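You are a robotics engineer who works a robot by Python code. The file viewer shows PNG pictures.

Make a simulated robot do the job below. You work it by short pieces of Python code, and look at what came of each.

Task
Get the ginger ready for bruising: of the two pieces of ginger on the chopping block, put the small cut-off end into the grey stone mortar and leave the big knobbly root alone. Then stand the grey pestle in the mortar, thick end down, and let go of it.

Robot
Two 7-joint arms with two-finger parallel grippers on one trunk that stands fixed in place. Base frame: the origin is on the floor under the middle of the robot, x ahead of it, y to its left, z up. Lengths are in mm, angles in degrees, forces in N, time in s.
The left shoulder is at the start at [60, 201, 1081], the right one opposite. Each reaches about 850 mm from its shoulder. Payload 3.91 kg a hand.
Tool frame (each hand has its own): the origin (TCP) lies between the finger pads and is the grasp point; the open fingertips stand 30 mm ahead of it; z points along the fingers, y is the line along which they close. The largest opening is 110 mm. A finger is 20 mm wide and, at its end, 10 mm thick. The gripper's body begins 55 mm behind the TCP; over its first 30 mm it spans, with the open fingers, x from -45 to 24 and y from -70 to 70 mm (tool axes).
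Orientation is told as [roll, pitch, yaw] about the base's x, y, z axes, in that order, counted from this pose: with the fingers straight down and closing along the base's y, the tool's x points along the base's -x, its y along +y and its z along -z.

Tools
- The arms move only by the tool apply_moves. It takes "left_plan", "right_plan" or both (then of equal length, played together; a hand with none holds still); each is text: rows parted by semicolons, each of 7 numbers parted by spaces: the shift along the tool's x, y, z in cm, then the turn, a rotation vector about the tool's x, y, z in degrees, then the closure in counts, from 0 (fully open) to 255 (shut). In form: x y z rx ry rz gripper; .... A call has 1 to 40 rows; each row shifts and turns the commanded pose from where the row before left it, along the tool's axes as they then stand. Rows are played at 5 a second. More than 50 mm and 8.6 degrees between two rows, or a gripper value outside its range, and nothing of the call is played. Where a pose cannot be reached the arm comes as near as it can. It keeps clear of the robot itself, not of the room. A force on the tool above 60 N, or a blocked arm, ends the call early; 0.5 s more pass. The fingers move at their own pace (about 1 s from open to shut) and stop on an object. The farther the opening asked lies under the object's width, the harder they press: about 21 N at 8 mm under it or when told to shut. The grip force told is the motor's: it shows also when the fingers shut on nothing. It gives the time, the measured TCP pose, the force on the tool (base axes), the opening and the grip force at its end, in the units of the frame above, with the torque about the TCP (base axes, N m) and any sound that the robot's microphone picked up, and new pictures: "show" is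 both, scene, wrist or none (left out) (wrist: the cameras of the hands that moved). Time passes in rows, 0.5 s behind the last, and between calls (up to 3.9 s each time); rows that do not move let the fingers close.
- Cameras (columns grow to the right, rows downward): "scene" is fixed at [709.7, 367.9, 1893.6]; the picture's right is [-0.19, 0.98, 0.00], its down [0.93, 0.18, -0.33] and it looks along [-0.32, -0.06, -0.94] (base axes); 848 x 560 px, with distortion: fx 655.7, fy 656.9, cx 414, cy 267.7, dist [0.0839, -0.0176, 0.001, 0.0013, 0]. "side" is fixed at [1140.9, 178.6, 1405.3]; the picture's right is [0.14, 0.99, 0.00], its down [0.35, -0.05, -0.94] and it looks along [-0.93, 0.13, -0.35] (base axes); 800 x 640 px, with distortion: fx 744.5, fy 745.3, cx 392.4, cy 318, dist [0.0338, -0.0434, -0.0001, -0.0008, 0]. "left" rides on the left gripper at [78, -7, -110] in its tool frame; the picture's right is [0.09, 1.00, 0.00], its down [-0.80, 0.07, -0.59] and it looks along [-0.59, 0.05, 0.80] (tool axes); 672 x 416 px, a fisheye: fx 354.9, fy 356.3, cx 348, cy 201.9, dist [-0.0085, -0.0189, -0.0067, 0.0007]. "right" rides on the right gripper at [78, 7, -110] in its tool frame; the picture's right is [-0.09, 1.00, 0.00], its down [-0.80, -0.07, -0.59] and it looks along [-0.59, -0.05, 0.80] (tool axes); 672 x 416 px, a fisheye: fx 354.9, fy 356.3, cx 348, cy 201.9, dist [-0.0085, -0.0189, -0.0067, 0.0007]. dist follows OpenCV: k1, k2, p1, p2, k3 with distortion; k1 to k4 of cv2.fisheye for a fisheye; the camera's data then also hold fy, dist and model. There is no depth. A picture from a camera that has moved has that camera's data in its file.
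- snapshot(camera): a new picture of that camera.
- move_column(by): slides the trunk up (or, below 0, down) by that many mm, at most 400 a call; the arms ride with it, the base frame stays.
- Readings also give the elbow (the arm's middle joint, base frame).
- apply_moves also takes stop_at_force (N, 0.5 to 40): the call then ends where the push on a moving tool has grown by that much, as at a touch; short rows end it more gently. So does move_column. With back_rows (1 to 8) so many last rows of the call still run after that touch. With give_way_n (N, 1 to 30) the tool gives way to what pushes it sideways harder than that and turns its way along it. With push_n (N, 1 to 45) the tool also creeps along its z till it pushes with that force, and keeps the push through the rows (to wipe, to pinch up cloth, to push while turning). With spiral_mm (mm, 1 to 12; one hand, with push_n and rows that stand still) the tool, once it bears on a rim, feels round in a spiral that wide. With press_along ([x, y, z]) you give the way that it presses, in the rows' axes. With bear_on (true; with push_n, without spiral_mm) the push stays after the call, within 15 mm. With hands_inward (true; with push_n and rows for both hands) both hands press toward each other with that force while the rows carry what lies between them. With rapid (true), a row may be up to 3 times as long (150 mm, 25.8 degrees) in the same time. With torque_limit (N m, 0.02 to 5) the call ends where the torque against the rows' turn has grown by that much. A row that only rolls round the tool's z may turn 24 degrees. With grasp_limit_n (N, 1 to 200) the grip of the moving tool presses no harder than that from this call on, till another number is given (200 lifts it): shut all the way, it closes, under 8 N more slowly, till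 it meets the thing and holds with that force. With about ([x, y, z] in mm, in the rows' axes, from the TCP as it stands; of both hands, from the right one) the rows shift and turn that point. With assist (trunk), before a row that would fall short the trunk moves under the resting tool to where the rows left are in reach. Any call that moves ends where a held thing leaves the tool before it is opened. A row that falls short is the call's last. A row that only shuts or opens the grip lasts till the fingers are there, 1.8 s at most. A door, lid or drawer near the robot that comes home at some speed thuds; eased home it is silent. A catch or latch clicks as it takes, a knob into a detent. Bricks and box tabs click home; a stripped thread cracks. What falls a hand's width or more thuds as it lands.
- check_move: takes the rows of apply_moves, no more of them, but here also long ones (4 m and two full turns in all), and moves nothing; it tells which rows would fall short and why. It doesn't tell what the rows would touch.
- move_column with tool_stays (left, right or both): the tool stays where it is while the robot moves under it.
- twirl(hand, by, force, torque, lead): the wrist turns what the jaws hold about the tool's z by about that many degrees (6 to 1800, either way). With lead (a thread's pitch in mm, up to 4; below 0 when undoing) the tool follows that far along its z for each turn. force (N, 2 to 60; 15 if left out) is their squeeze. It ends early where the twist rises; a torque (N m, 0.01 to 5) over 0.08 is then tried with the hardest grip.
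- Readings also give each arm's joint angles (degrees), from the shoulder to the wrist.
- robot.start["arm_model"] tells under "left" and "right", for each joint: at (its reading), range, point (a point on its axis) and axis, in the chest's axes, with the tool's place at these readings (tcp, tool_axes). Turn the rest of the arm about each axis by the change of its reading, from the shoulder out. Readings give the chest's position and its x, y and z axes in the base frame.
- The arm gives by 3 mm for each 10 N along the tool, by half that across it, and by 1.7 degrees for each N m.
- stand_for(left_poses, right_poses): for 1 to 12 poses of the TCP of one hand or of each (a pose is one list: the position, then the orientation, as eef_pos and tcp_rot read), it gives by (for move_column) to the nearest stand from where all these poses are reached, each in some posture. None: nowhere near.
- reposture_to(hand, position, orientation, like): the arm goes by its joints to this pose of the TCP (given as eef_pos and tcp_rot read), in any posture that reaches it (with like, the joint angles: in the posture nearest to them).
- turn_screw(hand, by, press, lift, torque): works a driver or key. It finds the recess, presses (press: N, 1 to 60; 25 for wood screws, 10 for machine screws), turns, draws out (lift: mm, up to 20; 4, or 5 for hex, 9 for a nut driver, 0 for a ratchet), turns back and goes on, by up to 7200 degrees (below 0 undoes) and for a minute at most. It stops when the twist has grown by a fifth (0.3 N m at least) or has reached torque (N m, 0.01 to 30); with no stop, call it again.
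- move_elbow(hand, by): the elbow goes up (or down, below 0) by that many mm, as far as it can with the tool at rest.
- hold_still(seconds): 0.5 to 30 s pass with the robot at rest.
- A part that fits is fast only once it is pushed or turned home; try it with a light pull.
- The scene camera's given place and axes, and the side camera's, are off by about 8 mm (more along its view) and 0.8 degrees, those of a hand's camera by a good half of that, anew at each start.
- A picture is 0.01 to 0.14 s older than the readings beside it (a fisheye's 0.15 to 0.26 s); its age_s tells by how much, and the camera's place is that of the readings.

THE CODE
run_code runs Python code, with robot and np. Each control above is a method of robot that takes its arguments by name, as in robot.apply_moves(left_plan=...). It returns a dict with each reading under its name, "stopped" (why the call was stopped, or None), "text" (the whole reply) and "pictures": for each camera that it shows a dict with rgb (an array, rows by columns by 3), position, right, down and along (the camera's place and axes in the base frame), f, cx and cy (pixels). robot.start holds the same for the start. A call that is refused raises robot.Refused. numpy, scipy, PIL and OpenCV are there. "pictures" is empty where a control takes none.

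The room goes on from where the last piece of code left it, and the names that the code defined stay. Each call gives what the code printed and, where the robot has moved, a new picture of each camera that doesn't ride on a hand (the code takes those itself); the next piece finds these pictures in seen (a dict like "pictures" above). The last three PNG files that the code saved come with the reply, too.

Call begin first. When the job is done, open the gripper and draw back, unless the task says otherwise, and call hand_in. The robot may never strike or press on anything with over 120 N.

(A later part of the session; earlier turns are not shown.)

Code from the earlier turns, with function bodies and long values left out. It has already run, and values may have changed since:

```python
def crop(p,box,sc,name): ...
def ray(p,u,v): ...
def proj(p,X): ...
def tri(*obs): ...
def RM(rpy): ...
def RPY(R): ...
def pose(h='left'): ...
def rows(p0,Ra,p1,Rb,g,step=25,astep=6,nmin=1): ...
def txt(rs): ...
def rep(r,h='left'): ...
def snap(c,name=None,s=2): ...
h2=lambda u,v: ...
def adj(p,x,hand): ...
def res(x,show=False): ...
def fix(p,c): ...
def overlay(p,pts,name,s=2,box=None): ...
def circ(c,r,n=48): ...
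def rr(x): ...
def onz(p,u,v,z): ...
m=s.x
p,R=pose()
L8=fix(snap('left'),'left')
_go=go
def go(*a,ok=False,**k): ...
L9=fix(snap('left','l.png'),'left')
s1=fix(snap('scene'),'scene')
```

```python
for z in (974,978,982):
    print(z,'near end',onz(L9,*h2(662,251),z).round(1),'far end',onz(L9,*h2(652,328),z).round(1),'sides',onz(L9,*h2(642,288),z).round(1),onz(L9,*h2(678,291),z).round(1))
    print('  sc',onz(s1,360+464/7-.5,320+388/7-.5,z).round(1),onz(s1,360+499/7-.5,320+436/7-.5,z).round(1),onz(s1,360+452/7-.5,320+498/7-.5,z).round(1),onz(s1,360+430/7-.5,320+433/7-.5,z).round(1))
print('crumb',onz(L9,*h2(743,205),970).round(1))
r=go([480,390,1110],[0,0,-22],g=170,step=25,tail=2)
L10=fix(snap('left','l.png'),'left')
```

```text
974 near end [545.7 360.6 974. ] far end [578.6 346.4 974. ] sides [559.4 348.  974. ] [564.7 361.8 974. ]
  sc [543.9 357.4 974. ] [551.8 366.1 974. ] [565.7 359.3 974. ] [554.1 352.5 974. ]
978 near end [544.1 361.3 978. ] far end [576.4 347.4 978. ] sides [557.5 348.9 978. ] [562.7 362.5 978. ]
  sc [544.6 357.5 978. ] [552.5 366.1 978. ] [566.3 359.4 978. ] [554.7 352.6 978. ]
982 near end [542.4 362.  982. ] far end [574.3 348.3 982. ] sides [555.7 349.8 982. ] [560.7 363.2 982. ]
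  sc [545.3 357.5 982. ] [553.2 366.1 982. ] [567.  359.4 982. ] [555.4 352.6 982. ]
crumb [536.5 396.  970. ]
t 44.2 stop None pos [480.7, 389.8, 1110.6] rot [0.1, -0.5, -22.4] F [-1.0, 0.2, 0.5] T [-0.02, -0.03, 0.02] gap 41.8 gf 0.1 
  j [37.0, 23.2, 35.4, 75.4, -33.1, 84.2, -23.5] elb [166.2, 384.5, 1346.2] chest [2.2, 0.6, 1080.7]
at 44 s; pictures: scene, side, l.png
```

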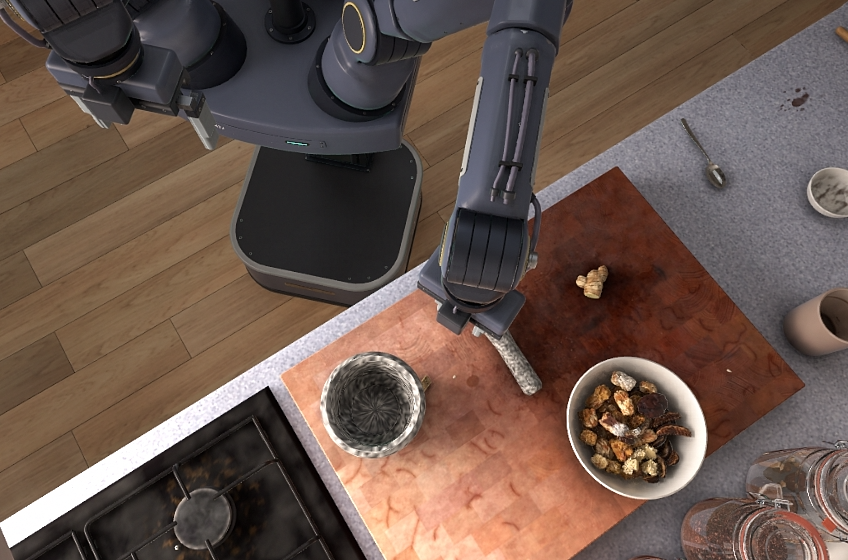

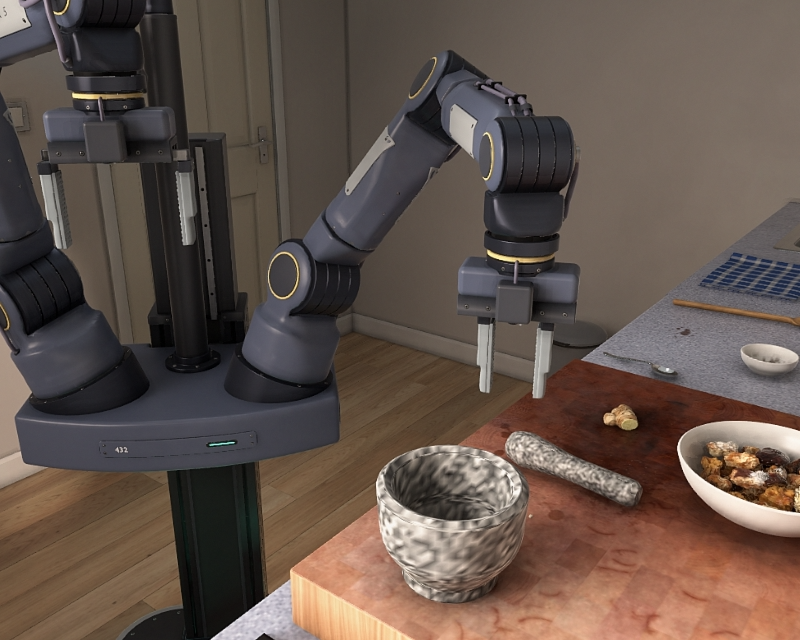

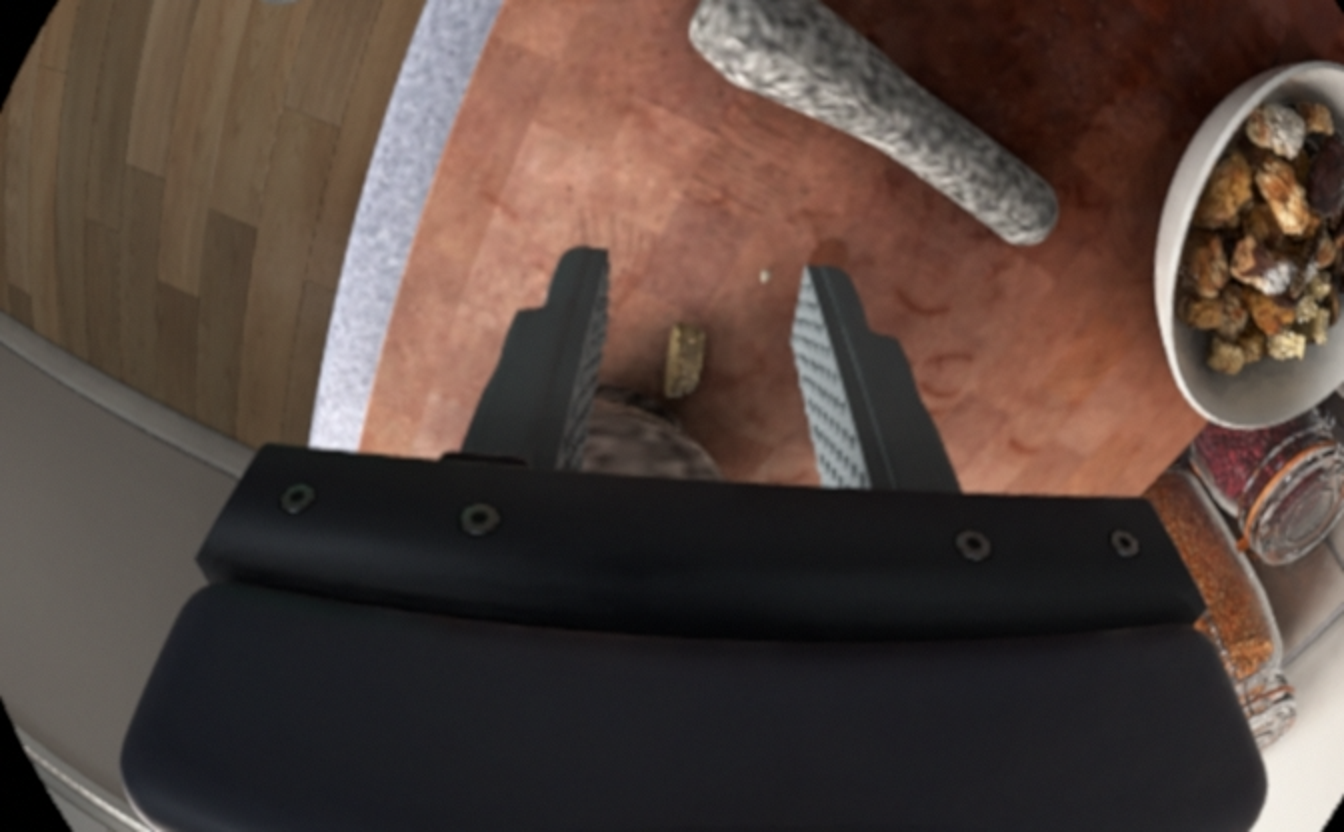

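```python
for z in (978,):
    print(z,'near end',onz(L10,*h2(686,324),z).round(1),'far end',onz(L10,*h2(678,397),z).round(1),'sides',onz(L10,*h2(666,357),z).round(1),onz(L10,*h2(704,360),z).round(1))
Rg=RM([0,-30,-24]);print(Rg.round(2))
tip=np.array([561.5,355,976.]);tcp=tip-30*Rg[:,2];print(tcp)
go(tcp-45*Rg[:,2],Rg,check=True)
r=go(tcp-80*Rg[:,2],Rg,g=185,step=15,astep=5)
r=go(tcp-45*Rg[:,2],Rg,g=185,step=10,tail=2)
L11=fix(snap('left'),'left')
overlay(L11,[[tip+Rg@np.array([x,y,0]) for x in (-10,-5,0,5,10) for y in (-15,15)]],'l.png');
```

```text
978 near end [543.8 361.1 978. ] far end [577.  346.5 978. ] sides [556.2 348.4 978. ] [562.3 362.8 978. ]
[[-0.79  0.41  0.46]
 [ 0.35  0.91 -0.2 ]
 [-0.5   0.   -0.87]]
[ 547.79681814  361.10104965 1001.98076211]
every row is in reach
t 45.7 stop None pos [510.1, 377.8, 1070.5] rot [-0.2, -30.0, -23.7] F [0.3, 0.2, 0.2] T [-0.02, 0.0, 0.01] gap 30.6 gf 0.1 
  j [55.0, 18.5, 41.9, 92.7, -14.3, 45.7, -38.8] elb [122.7, 392.8, 1352.7] chest [1.9, 0.8, 1080.7]
t 47.1 stop None pos [526.9, 367.8, 1042.0] rot [-0.2, -29.9, -24.2] F [-0.3, -1.1, 0.5] T [-0.02, 0.0, 0.02] gap 30.6 gf 0.0 
  j [52.7, 23.6, 41.5, 92.6, -19.7, 42.4, -35.1] elb [140.9, 409.2, 1333.9] chest [2.0, 0.6, 1081.1]
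at 47 s; pictures: scene, side, l.png
```

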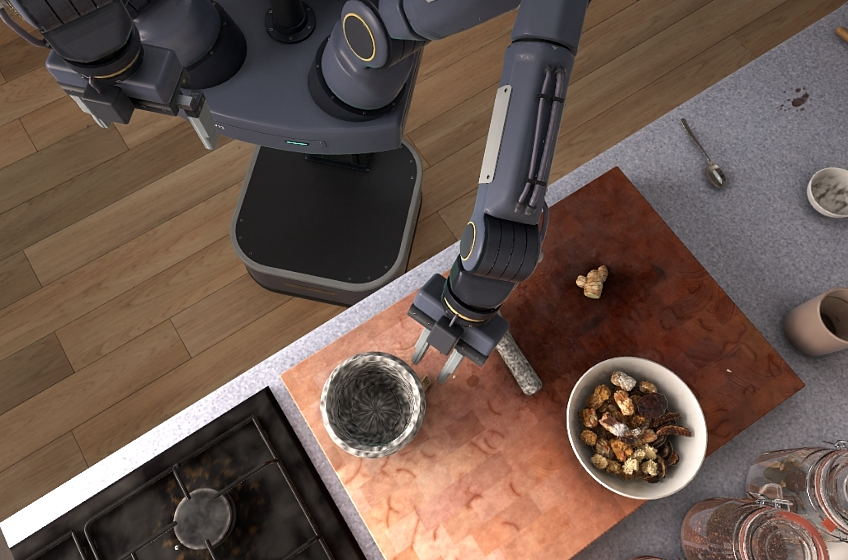

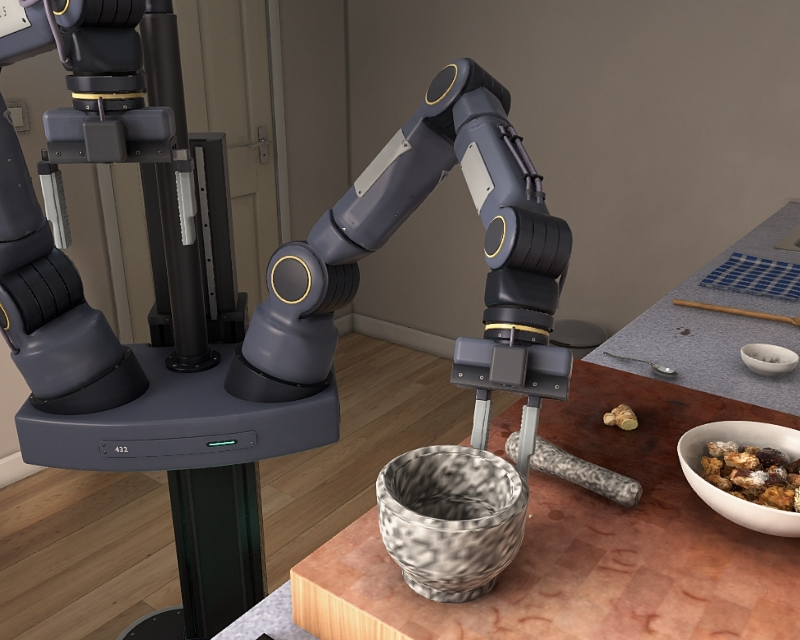

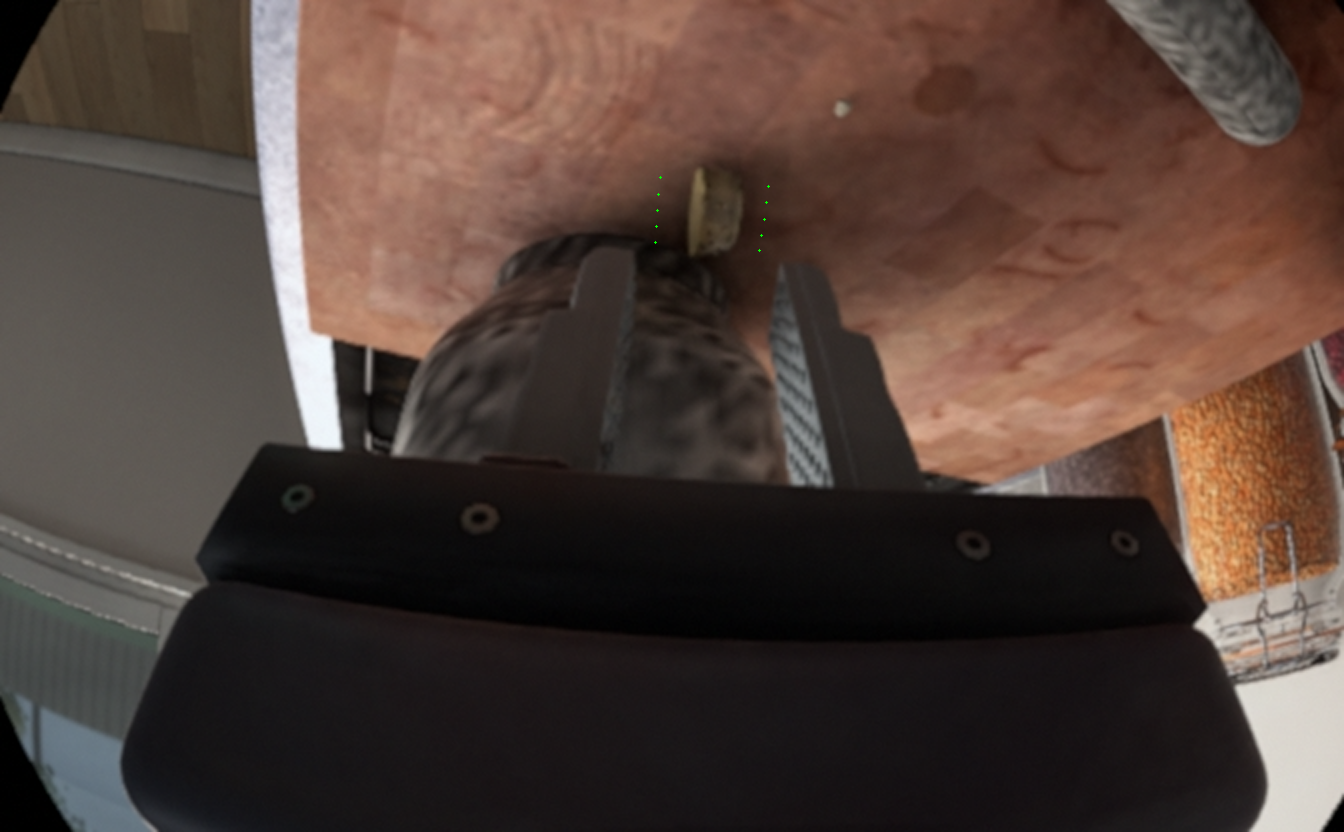

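```python
tip=np.array([564,354.5,976.]);tcp=tip-30*Rg[:,2]
r=go(tcp-15*Rg[:,2],Rg,step=5,stop_at_force=4)
if not r['stopped']:
    r=go(tcp,Rg,step=3,stop_at_force=3,tail=1)
L12=fix(snap('left','l.png'),'left')
p,R=pose();print(p+30*R[:,2])
```

```text
t 48.9 stop None pos [543.2, 364.1, 1015.2] rot [0.1, -30.2, -23.7] F [-0.1, 0.3, -0.1] T [0.02, -0.02, 0.0] gap 30.6 gf 0.0 
  j [49.3, 27.8, 38.5, 91.9, -23.1, 38.7, -32.6] elb [164.0, 415.7, 1322.1] chest [2.2, 0.7, 1081.1]
t 50.6 stop None pos [550.6, 361.5, 1000.6] rot [0.3, -30.0, -24.4] F [0.5, 0.2, -0.5] T [-0.01, -0.03, -0.03] gap 30.6 gf 0.0 
  j [47.7, 29.8, 37.0, 91.6, -24.8, 37.3, -31.8] elb [171.7, 418.3, 1312.6] chest [2.1, 0.6, 1081.1]
[564.32495766 355.44656769 974.61959402]
at 51 s; pictures: scene, side, l.png
```

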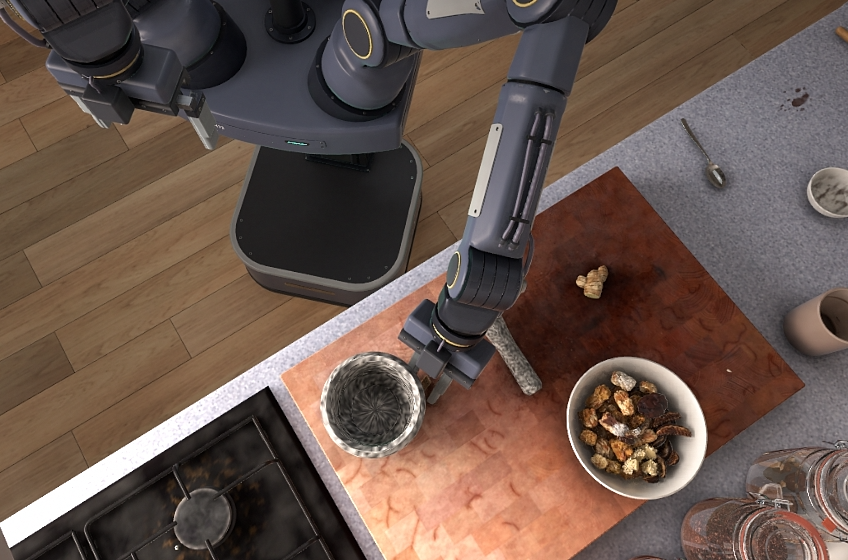

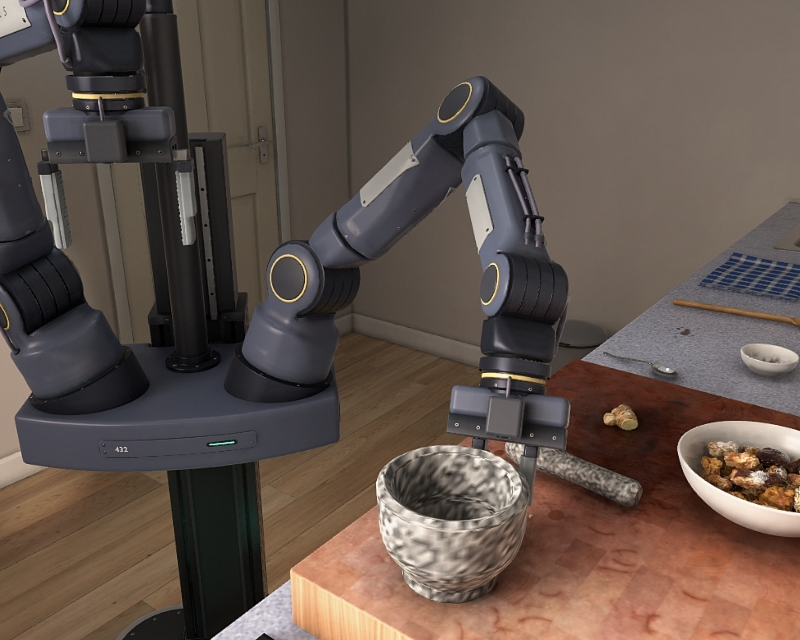

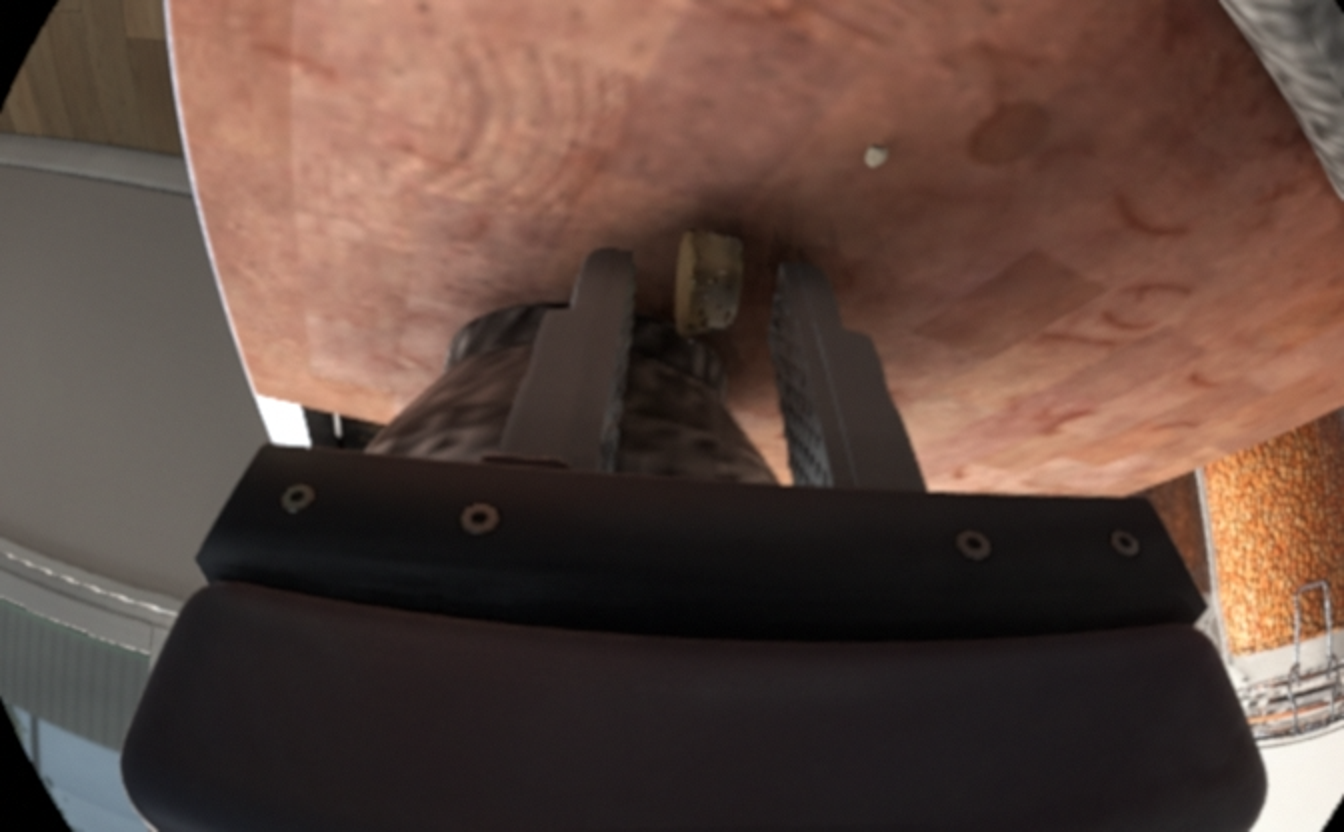

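```python
r=go(pose()[0],g=255,tail=6,grasp_limit_n=12)
snap('left','l.png')
p,R=pose()
r=go(p-25*R[:,2],R,step=5,tail=2)
snap('left','l2.png')
r=robot.hold_still(seconds=6);last=r;rep(r)
snap('left','l3.png');
```

```text
t 53.6 stop None pos [550.8, 362.6, 1000.8] rot [-0.1, -29.8, -24.2] F [0.1, -0.7, 0.4] T [-0.02, 0.02, -0.01] gap 10.4 gf 10.4 
  j [47.6, 30.1, 37.0, 91.2, -24.6, 37.9, -31.8] elb [173.5, 417.9, 1316.7] chest [2.1, 0.6, 1081.1]
t 55.1 stop None pos [540.3, 366.8, 1024.5] rot [-0.1, -29.8, -24.2] F [-0.3, 0.7, -0.9] T [-0.01, -0.03, -0.01] gap 10.4 gf 10.3 
  j [49.8, 26.7, 39.0, 91.6, -21.9, 40.5, -33.7] elb [162.2, 415.3, 1323.0] chest [2.0, 0.6, 1081.1]
t 61.1 stop None pos [540.4, 366.9, 1024.2] rot [-0.1, -29.8, -24.2] F [0.2, -0.8, 0.4] T [-0.01, 0.01, 0.01] gap 10.4 gf 11.1 
  j [49.8, 26.7, 39.0, 91.6, -21.9, 40.5, -33.7] elb [162.2, 415.3, 1323.0] chest [2.1, 0.6, 1081.1]
at 61 s; pictures: scene, side, l.png, l2.png, l3.png
```

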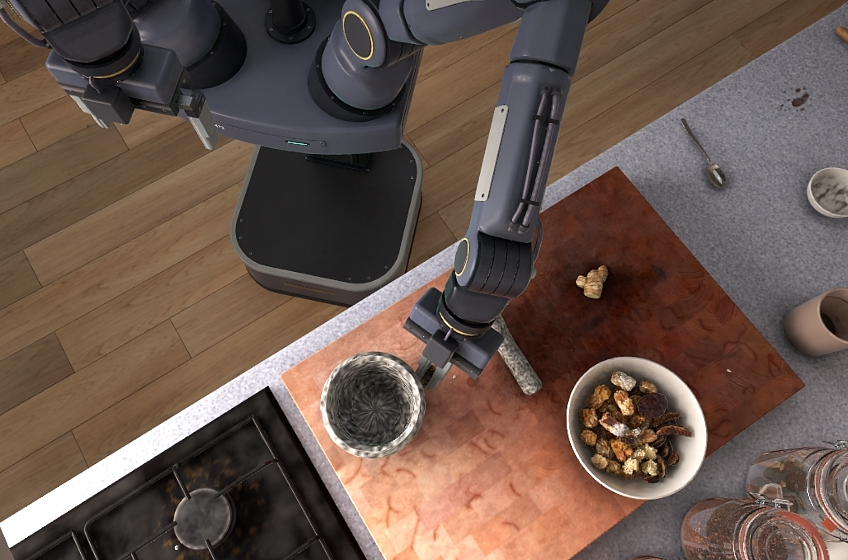

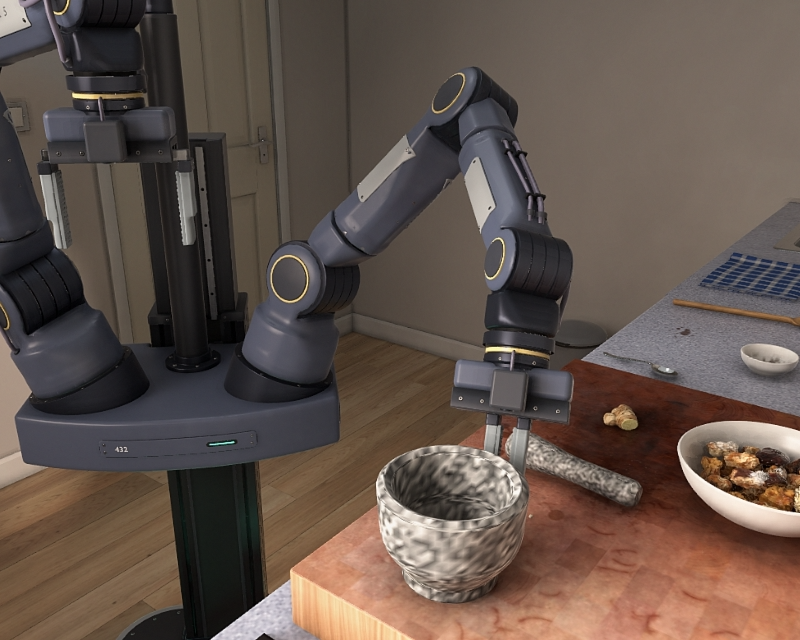

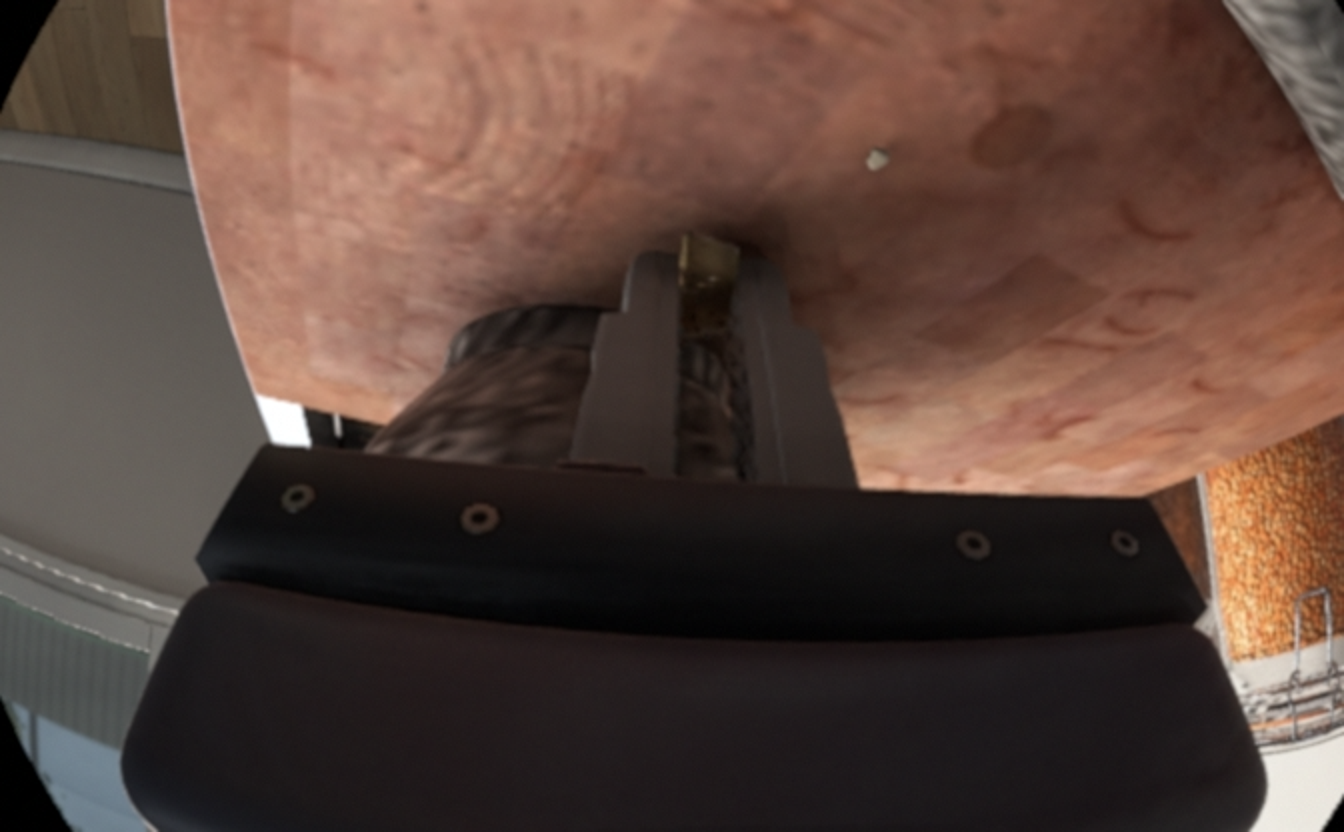

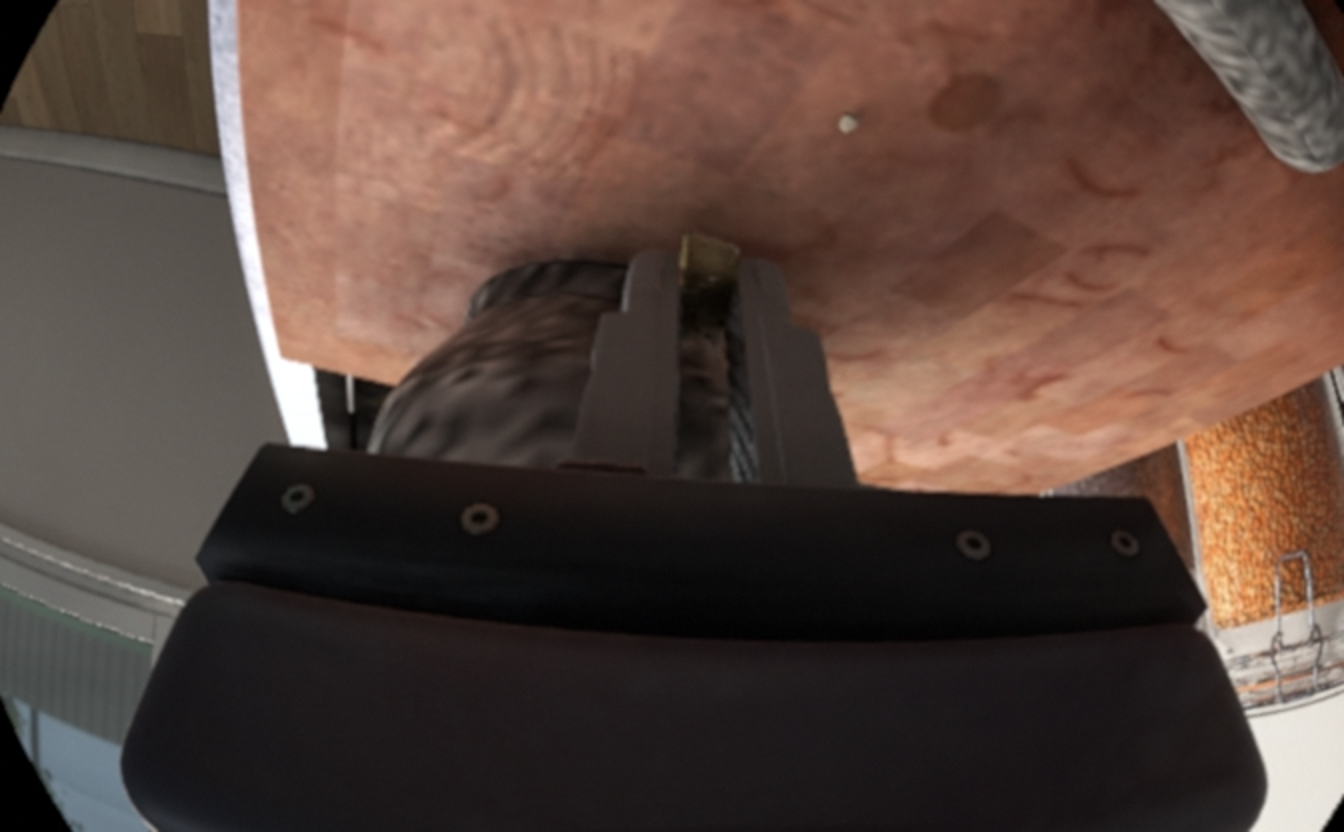

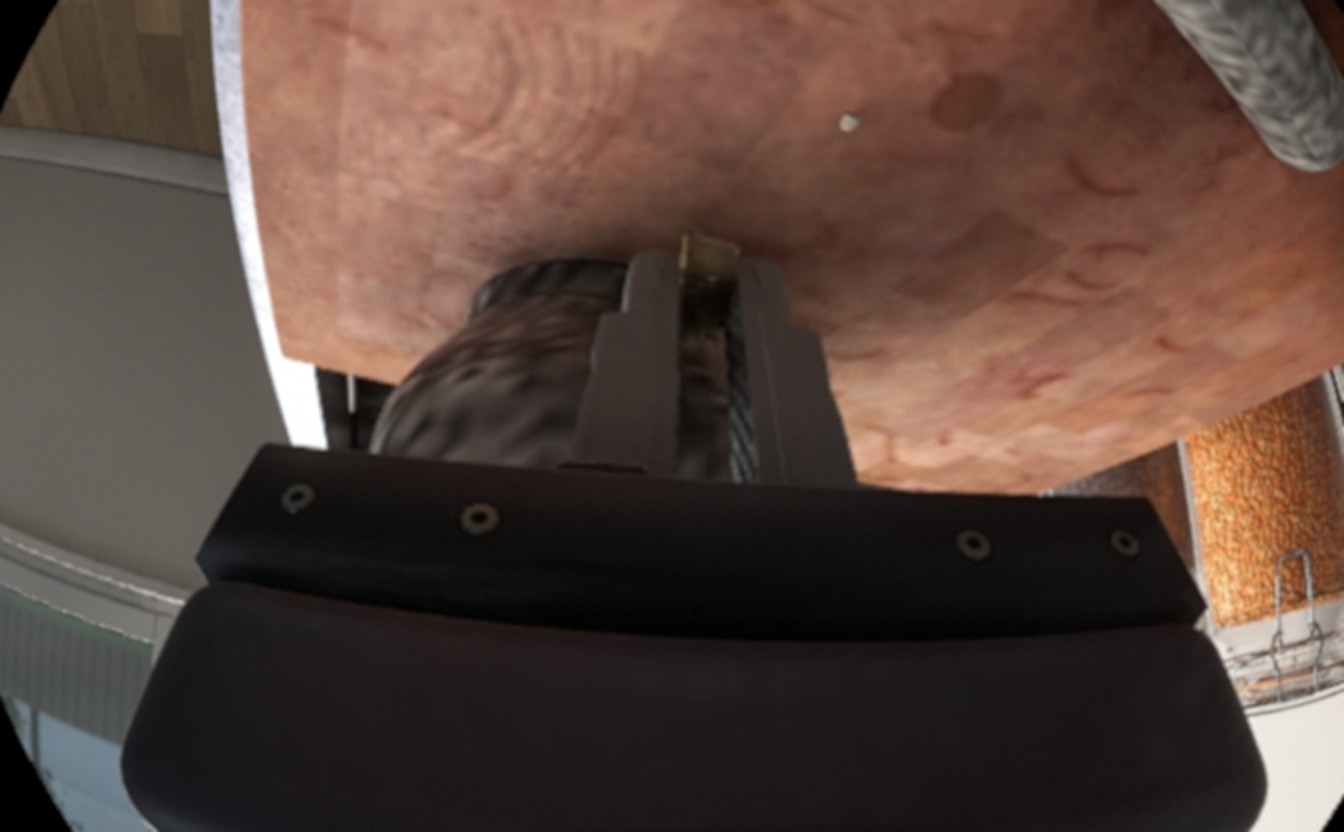

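```python
p,R=pose()
r=go(p-30*R[:,2],R,step=8)
p,R=pose()
r=go([p[0],p[1],1118],[0,-15,-35],step=10,astep=3)
Rp=RM([0,-8,-45])
tipT=np.array([594,287.5,1085.])
r=go(tipT-30*Rp[:,2],Rp,step=10,astep=3,tail=2)
L13=fix(snap('left'),'left')
overlay(L13,[circ(m[:3],m[3]),circ([604.6,300.9,995.5],1)],'l.png');
```

```text
t 62.3 stop None pos [526.3, 372.4, 1049.8] rot [-0.1, -29.8, -24.2] F [-0.8, 0.0, -0.9] T [-0.01, 0.0, 0.0] gap 10.4 gf 10.6 
  j [52.6, 22.9, 41.1, 91.7, -18.5, 43.7, -36.2] elb [140.7, 403.0, 1338.7] chest [1.9, 0.6, 1081.1]
t 64.2 stop None pos [526.3, 373.9, 1117.0] rot [-0.1, -14.8, -35.0] F [0.0, -0.3, -0.1] T [0.01, 0.02, 0.0] gap 10.4 gf 10.5 
  j [40.1, 25.1, 39.1, 73.2, -26.5, 74.3, -38.3] elb [168.8, 393.3, 1339.4] chest [2.2, 0.6, 1081.1]
t 66.9 stop None pos [591.7, 287.1, 1116.7] rot [0.3, -8.2, -44.8] F [-0.1, -0.4, 0.1] T [-0.01, 0.01, 0.01] gap 10.4 gf 10.6 
  j [20.2, 39.1, 37.4, 57.3, -37.9, 86.4, -35.0] elb [259.9, 360.8, 1302.5] chest [2.4, 1.6, 1080.8]
at 67 s; pictures: scene, side, l.png
```

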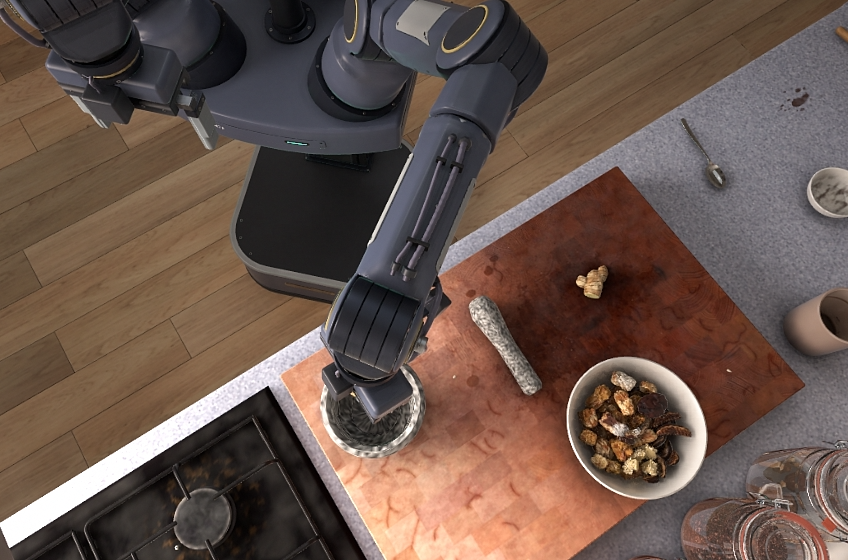

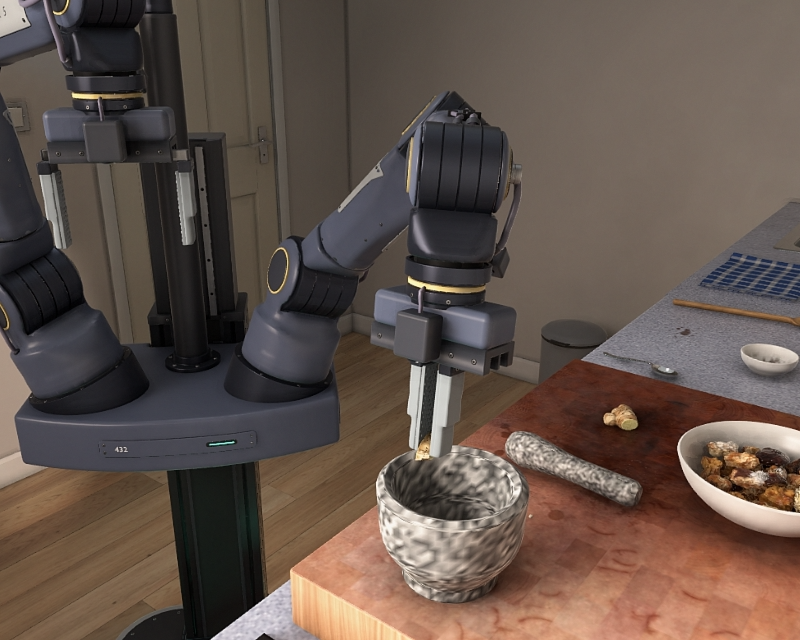

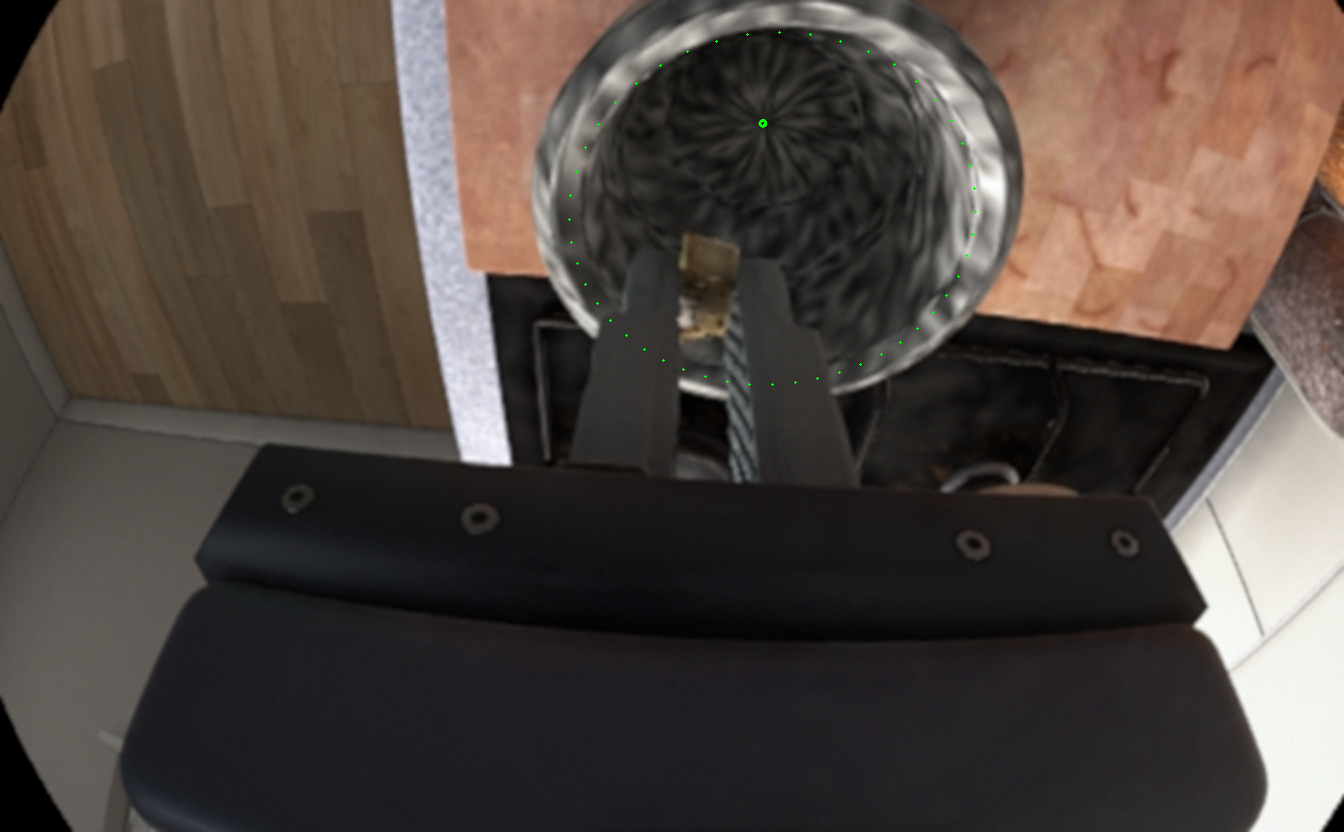

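```python
tipT=np.array([593.5,288.5,1025.])
r=go(tipT-30*Rp[:,2],Rp,step=5,stop_at_force=3)
if not r['stopped']:
    tipT[2]=998
    r=go(tipT-30*Rp[:,2],Rp,step=1.5,stop_at_force=2)
p,R=pose();print(p+30*R[:,2])
snap('left','l.png');
```

```text
t 69.9 stop None pos [591.8, 294.5, 1053.1] rot [-0.1, -8.0, -45.2] F [0.1, 0.6, -0.2] T [-0.01, 0.03, 0.01] gap 10.4 gf 10.6 
  j [23.9, 41.2, 35.8, 64.7, -38.2, 77.4, -34.8] elb [262.6, 371.1, 1290.5] chest [2.4, 1.6, 1080.8]
t 74.0 stop stopped in row 18 (left hand): the force on the tool changed by as much as was asked; the commanded pose now lies on the row's line, as far along as the tool got pos [589.2, 289.8, 1030.7] rot [-0.1, -8.0, -45.2] F [0.7, -0.9, 0.3] T [0.03, -0.03, -0.02] gap 10.4 gf 10.7 
  j [25.1, 42.2, 36.3, 67.7, -39.6, 74.3, -33.4] elb [265.0, 377.4, 1281.0] chest [2.4, 1.6, 1080.3]
[ 592.10482634  286.80051518 1000.99200319]
at 74 s; pictures: scene, side, l.png
```

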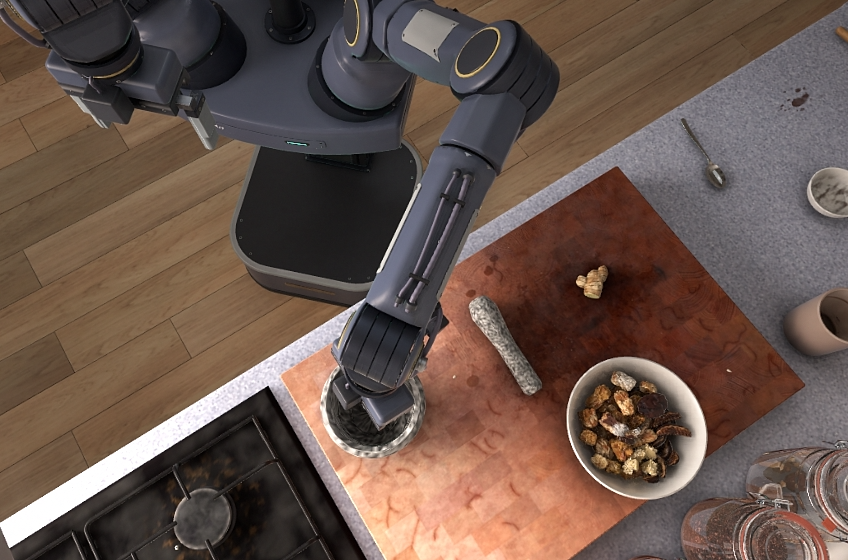

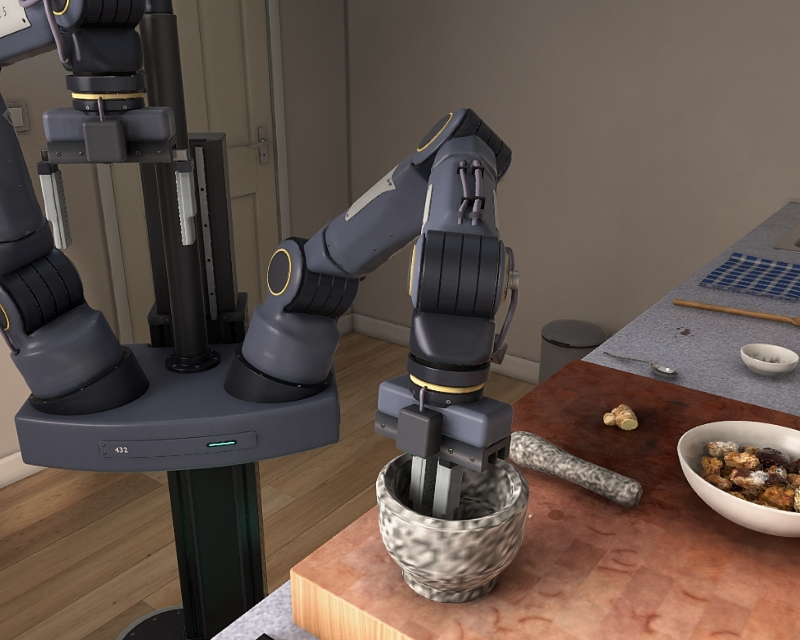

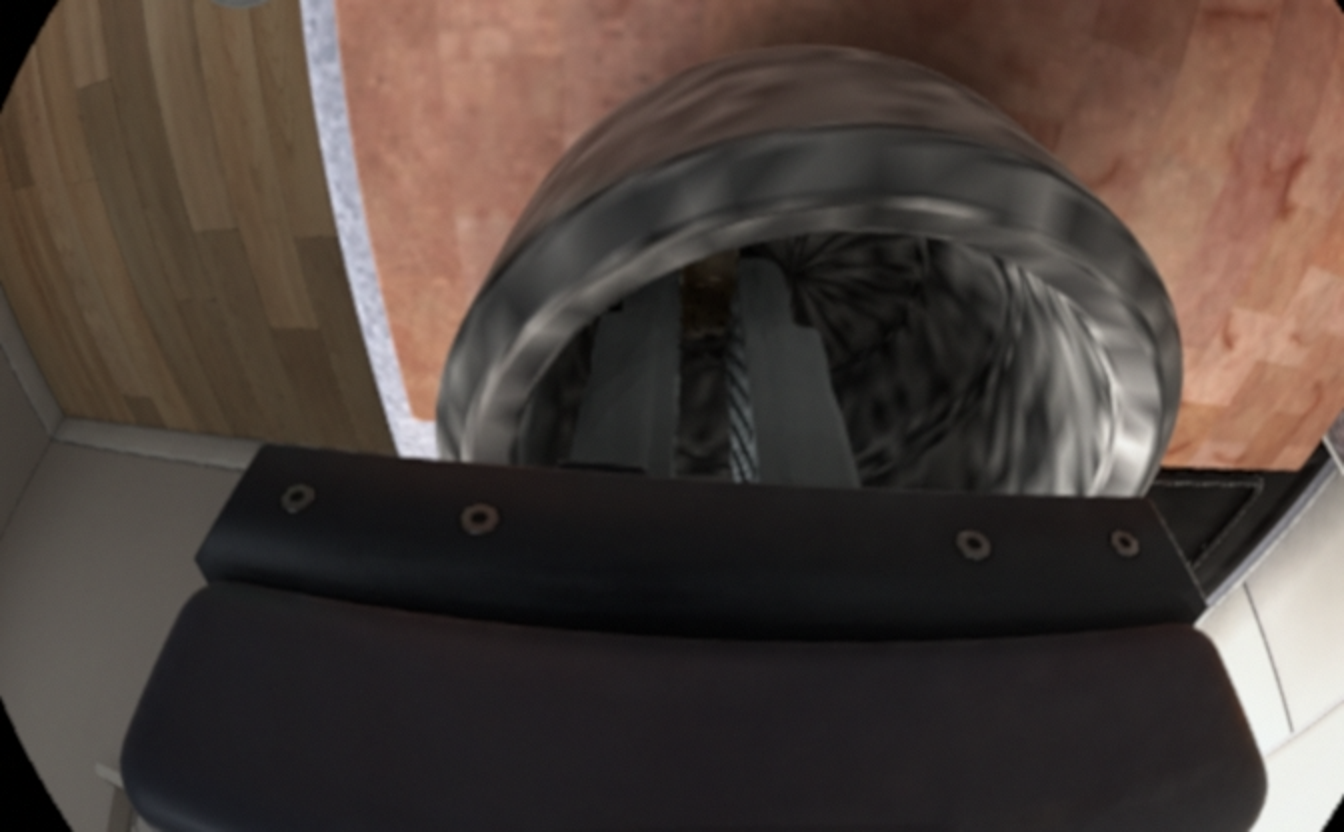

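```python
p,R=pose()
r=go(p+[1,1,3],R,tail=1)
r=go(pose()[0],g=208,tail=5)
p,R=pose()
r=go(p+[2,2,25],R,step=4)
r=go([598,298,1135],R,step=12,g=208)
r=go([598,298,1140],[0,0,20],g=110,step=12,tail=2)
L14=fix(snap('left','l.png'),'left')
```

```text
t 74.6 stop None pos [589.1, 291.5, 1033.3] rot [-0.1, -8.0, -45.2] F [-0.5, 0.6, -0.1] T [-0.01, 0.0, 0.0] gap 10.4 gf 10.3 
  j [25.1, 42.0, 36.4, 67.2, -39.4, 74.9, -33.6] elb [263.2, 378.4, 1283.5] chest [2.3, 1.6, 1080.3]
t 76.2 stop None pos [590.0, 292.3, 1034.6] rot [0.1, -8.2, -45.2] F [2.5, 1.4, 0.4] T [0.05, -0.04, 0.01] gap 19.9 gf 0.1 
  j [25.1, 42.0, 36.3, 67.1, -39.5, 74.8, -33.7] elb [263.2, 378.4, 1283.5] chest [2.6, 1.8, 1080.3]
t 78.1 stop None pos [591.5, 293.3, 1059.4] rot [-0.1, -8.0, -45.3] F [0.2, -0.3, 0.0] T [0.01, -0.02, 0.01] gap 20.2 gf 0.0 
  j [23.8, 41.1, 36.6, 63.9, -38.5, 78.6, -34.7] elb [262.2, 373.8, 1289.2] chest [2.4, 1.6, 1080.3]
t 80.0 stop None pos [598.1, 297.9, 1135.0] rot [-0.1, -8.0, -45.3] F [0.6, 0.3, -0.6] T [0.01, 0.0, -0.01] gap 20.2 gf 0.0 
  j [18.2, 40.4, 36.2, 50.4, -37.5, 91.1, -38.0] elb [267.7, 353.8, 1297.5] chest [2.4, 1.6, 1080.3]
t 82.9 stop None pos [597.9, 298.7, 1140.6] rot [0.2, -0.3, 20.5] F [0.0, 0.8, -0.1] T [0.04, 0.01, 0.01] gap 63.0 gf 0.0 
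  j [8.9, 42.7, 23.4, 43.3, -36.1, 97.9, 24.9] elb [288.2, 321.7, 1302.8] chest [2.5, 1.5, 1080.7]
at 83 s; pictures: scene, side, l.png
```

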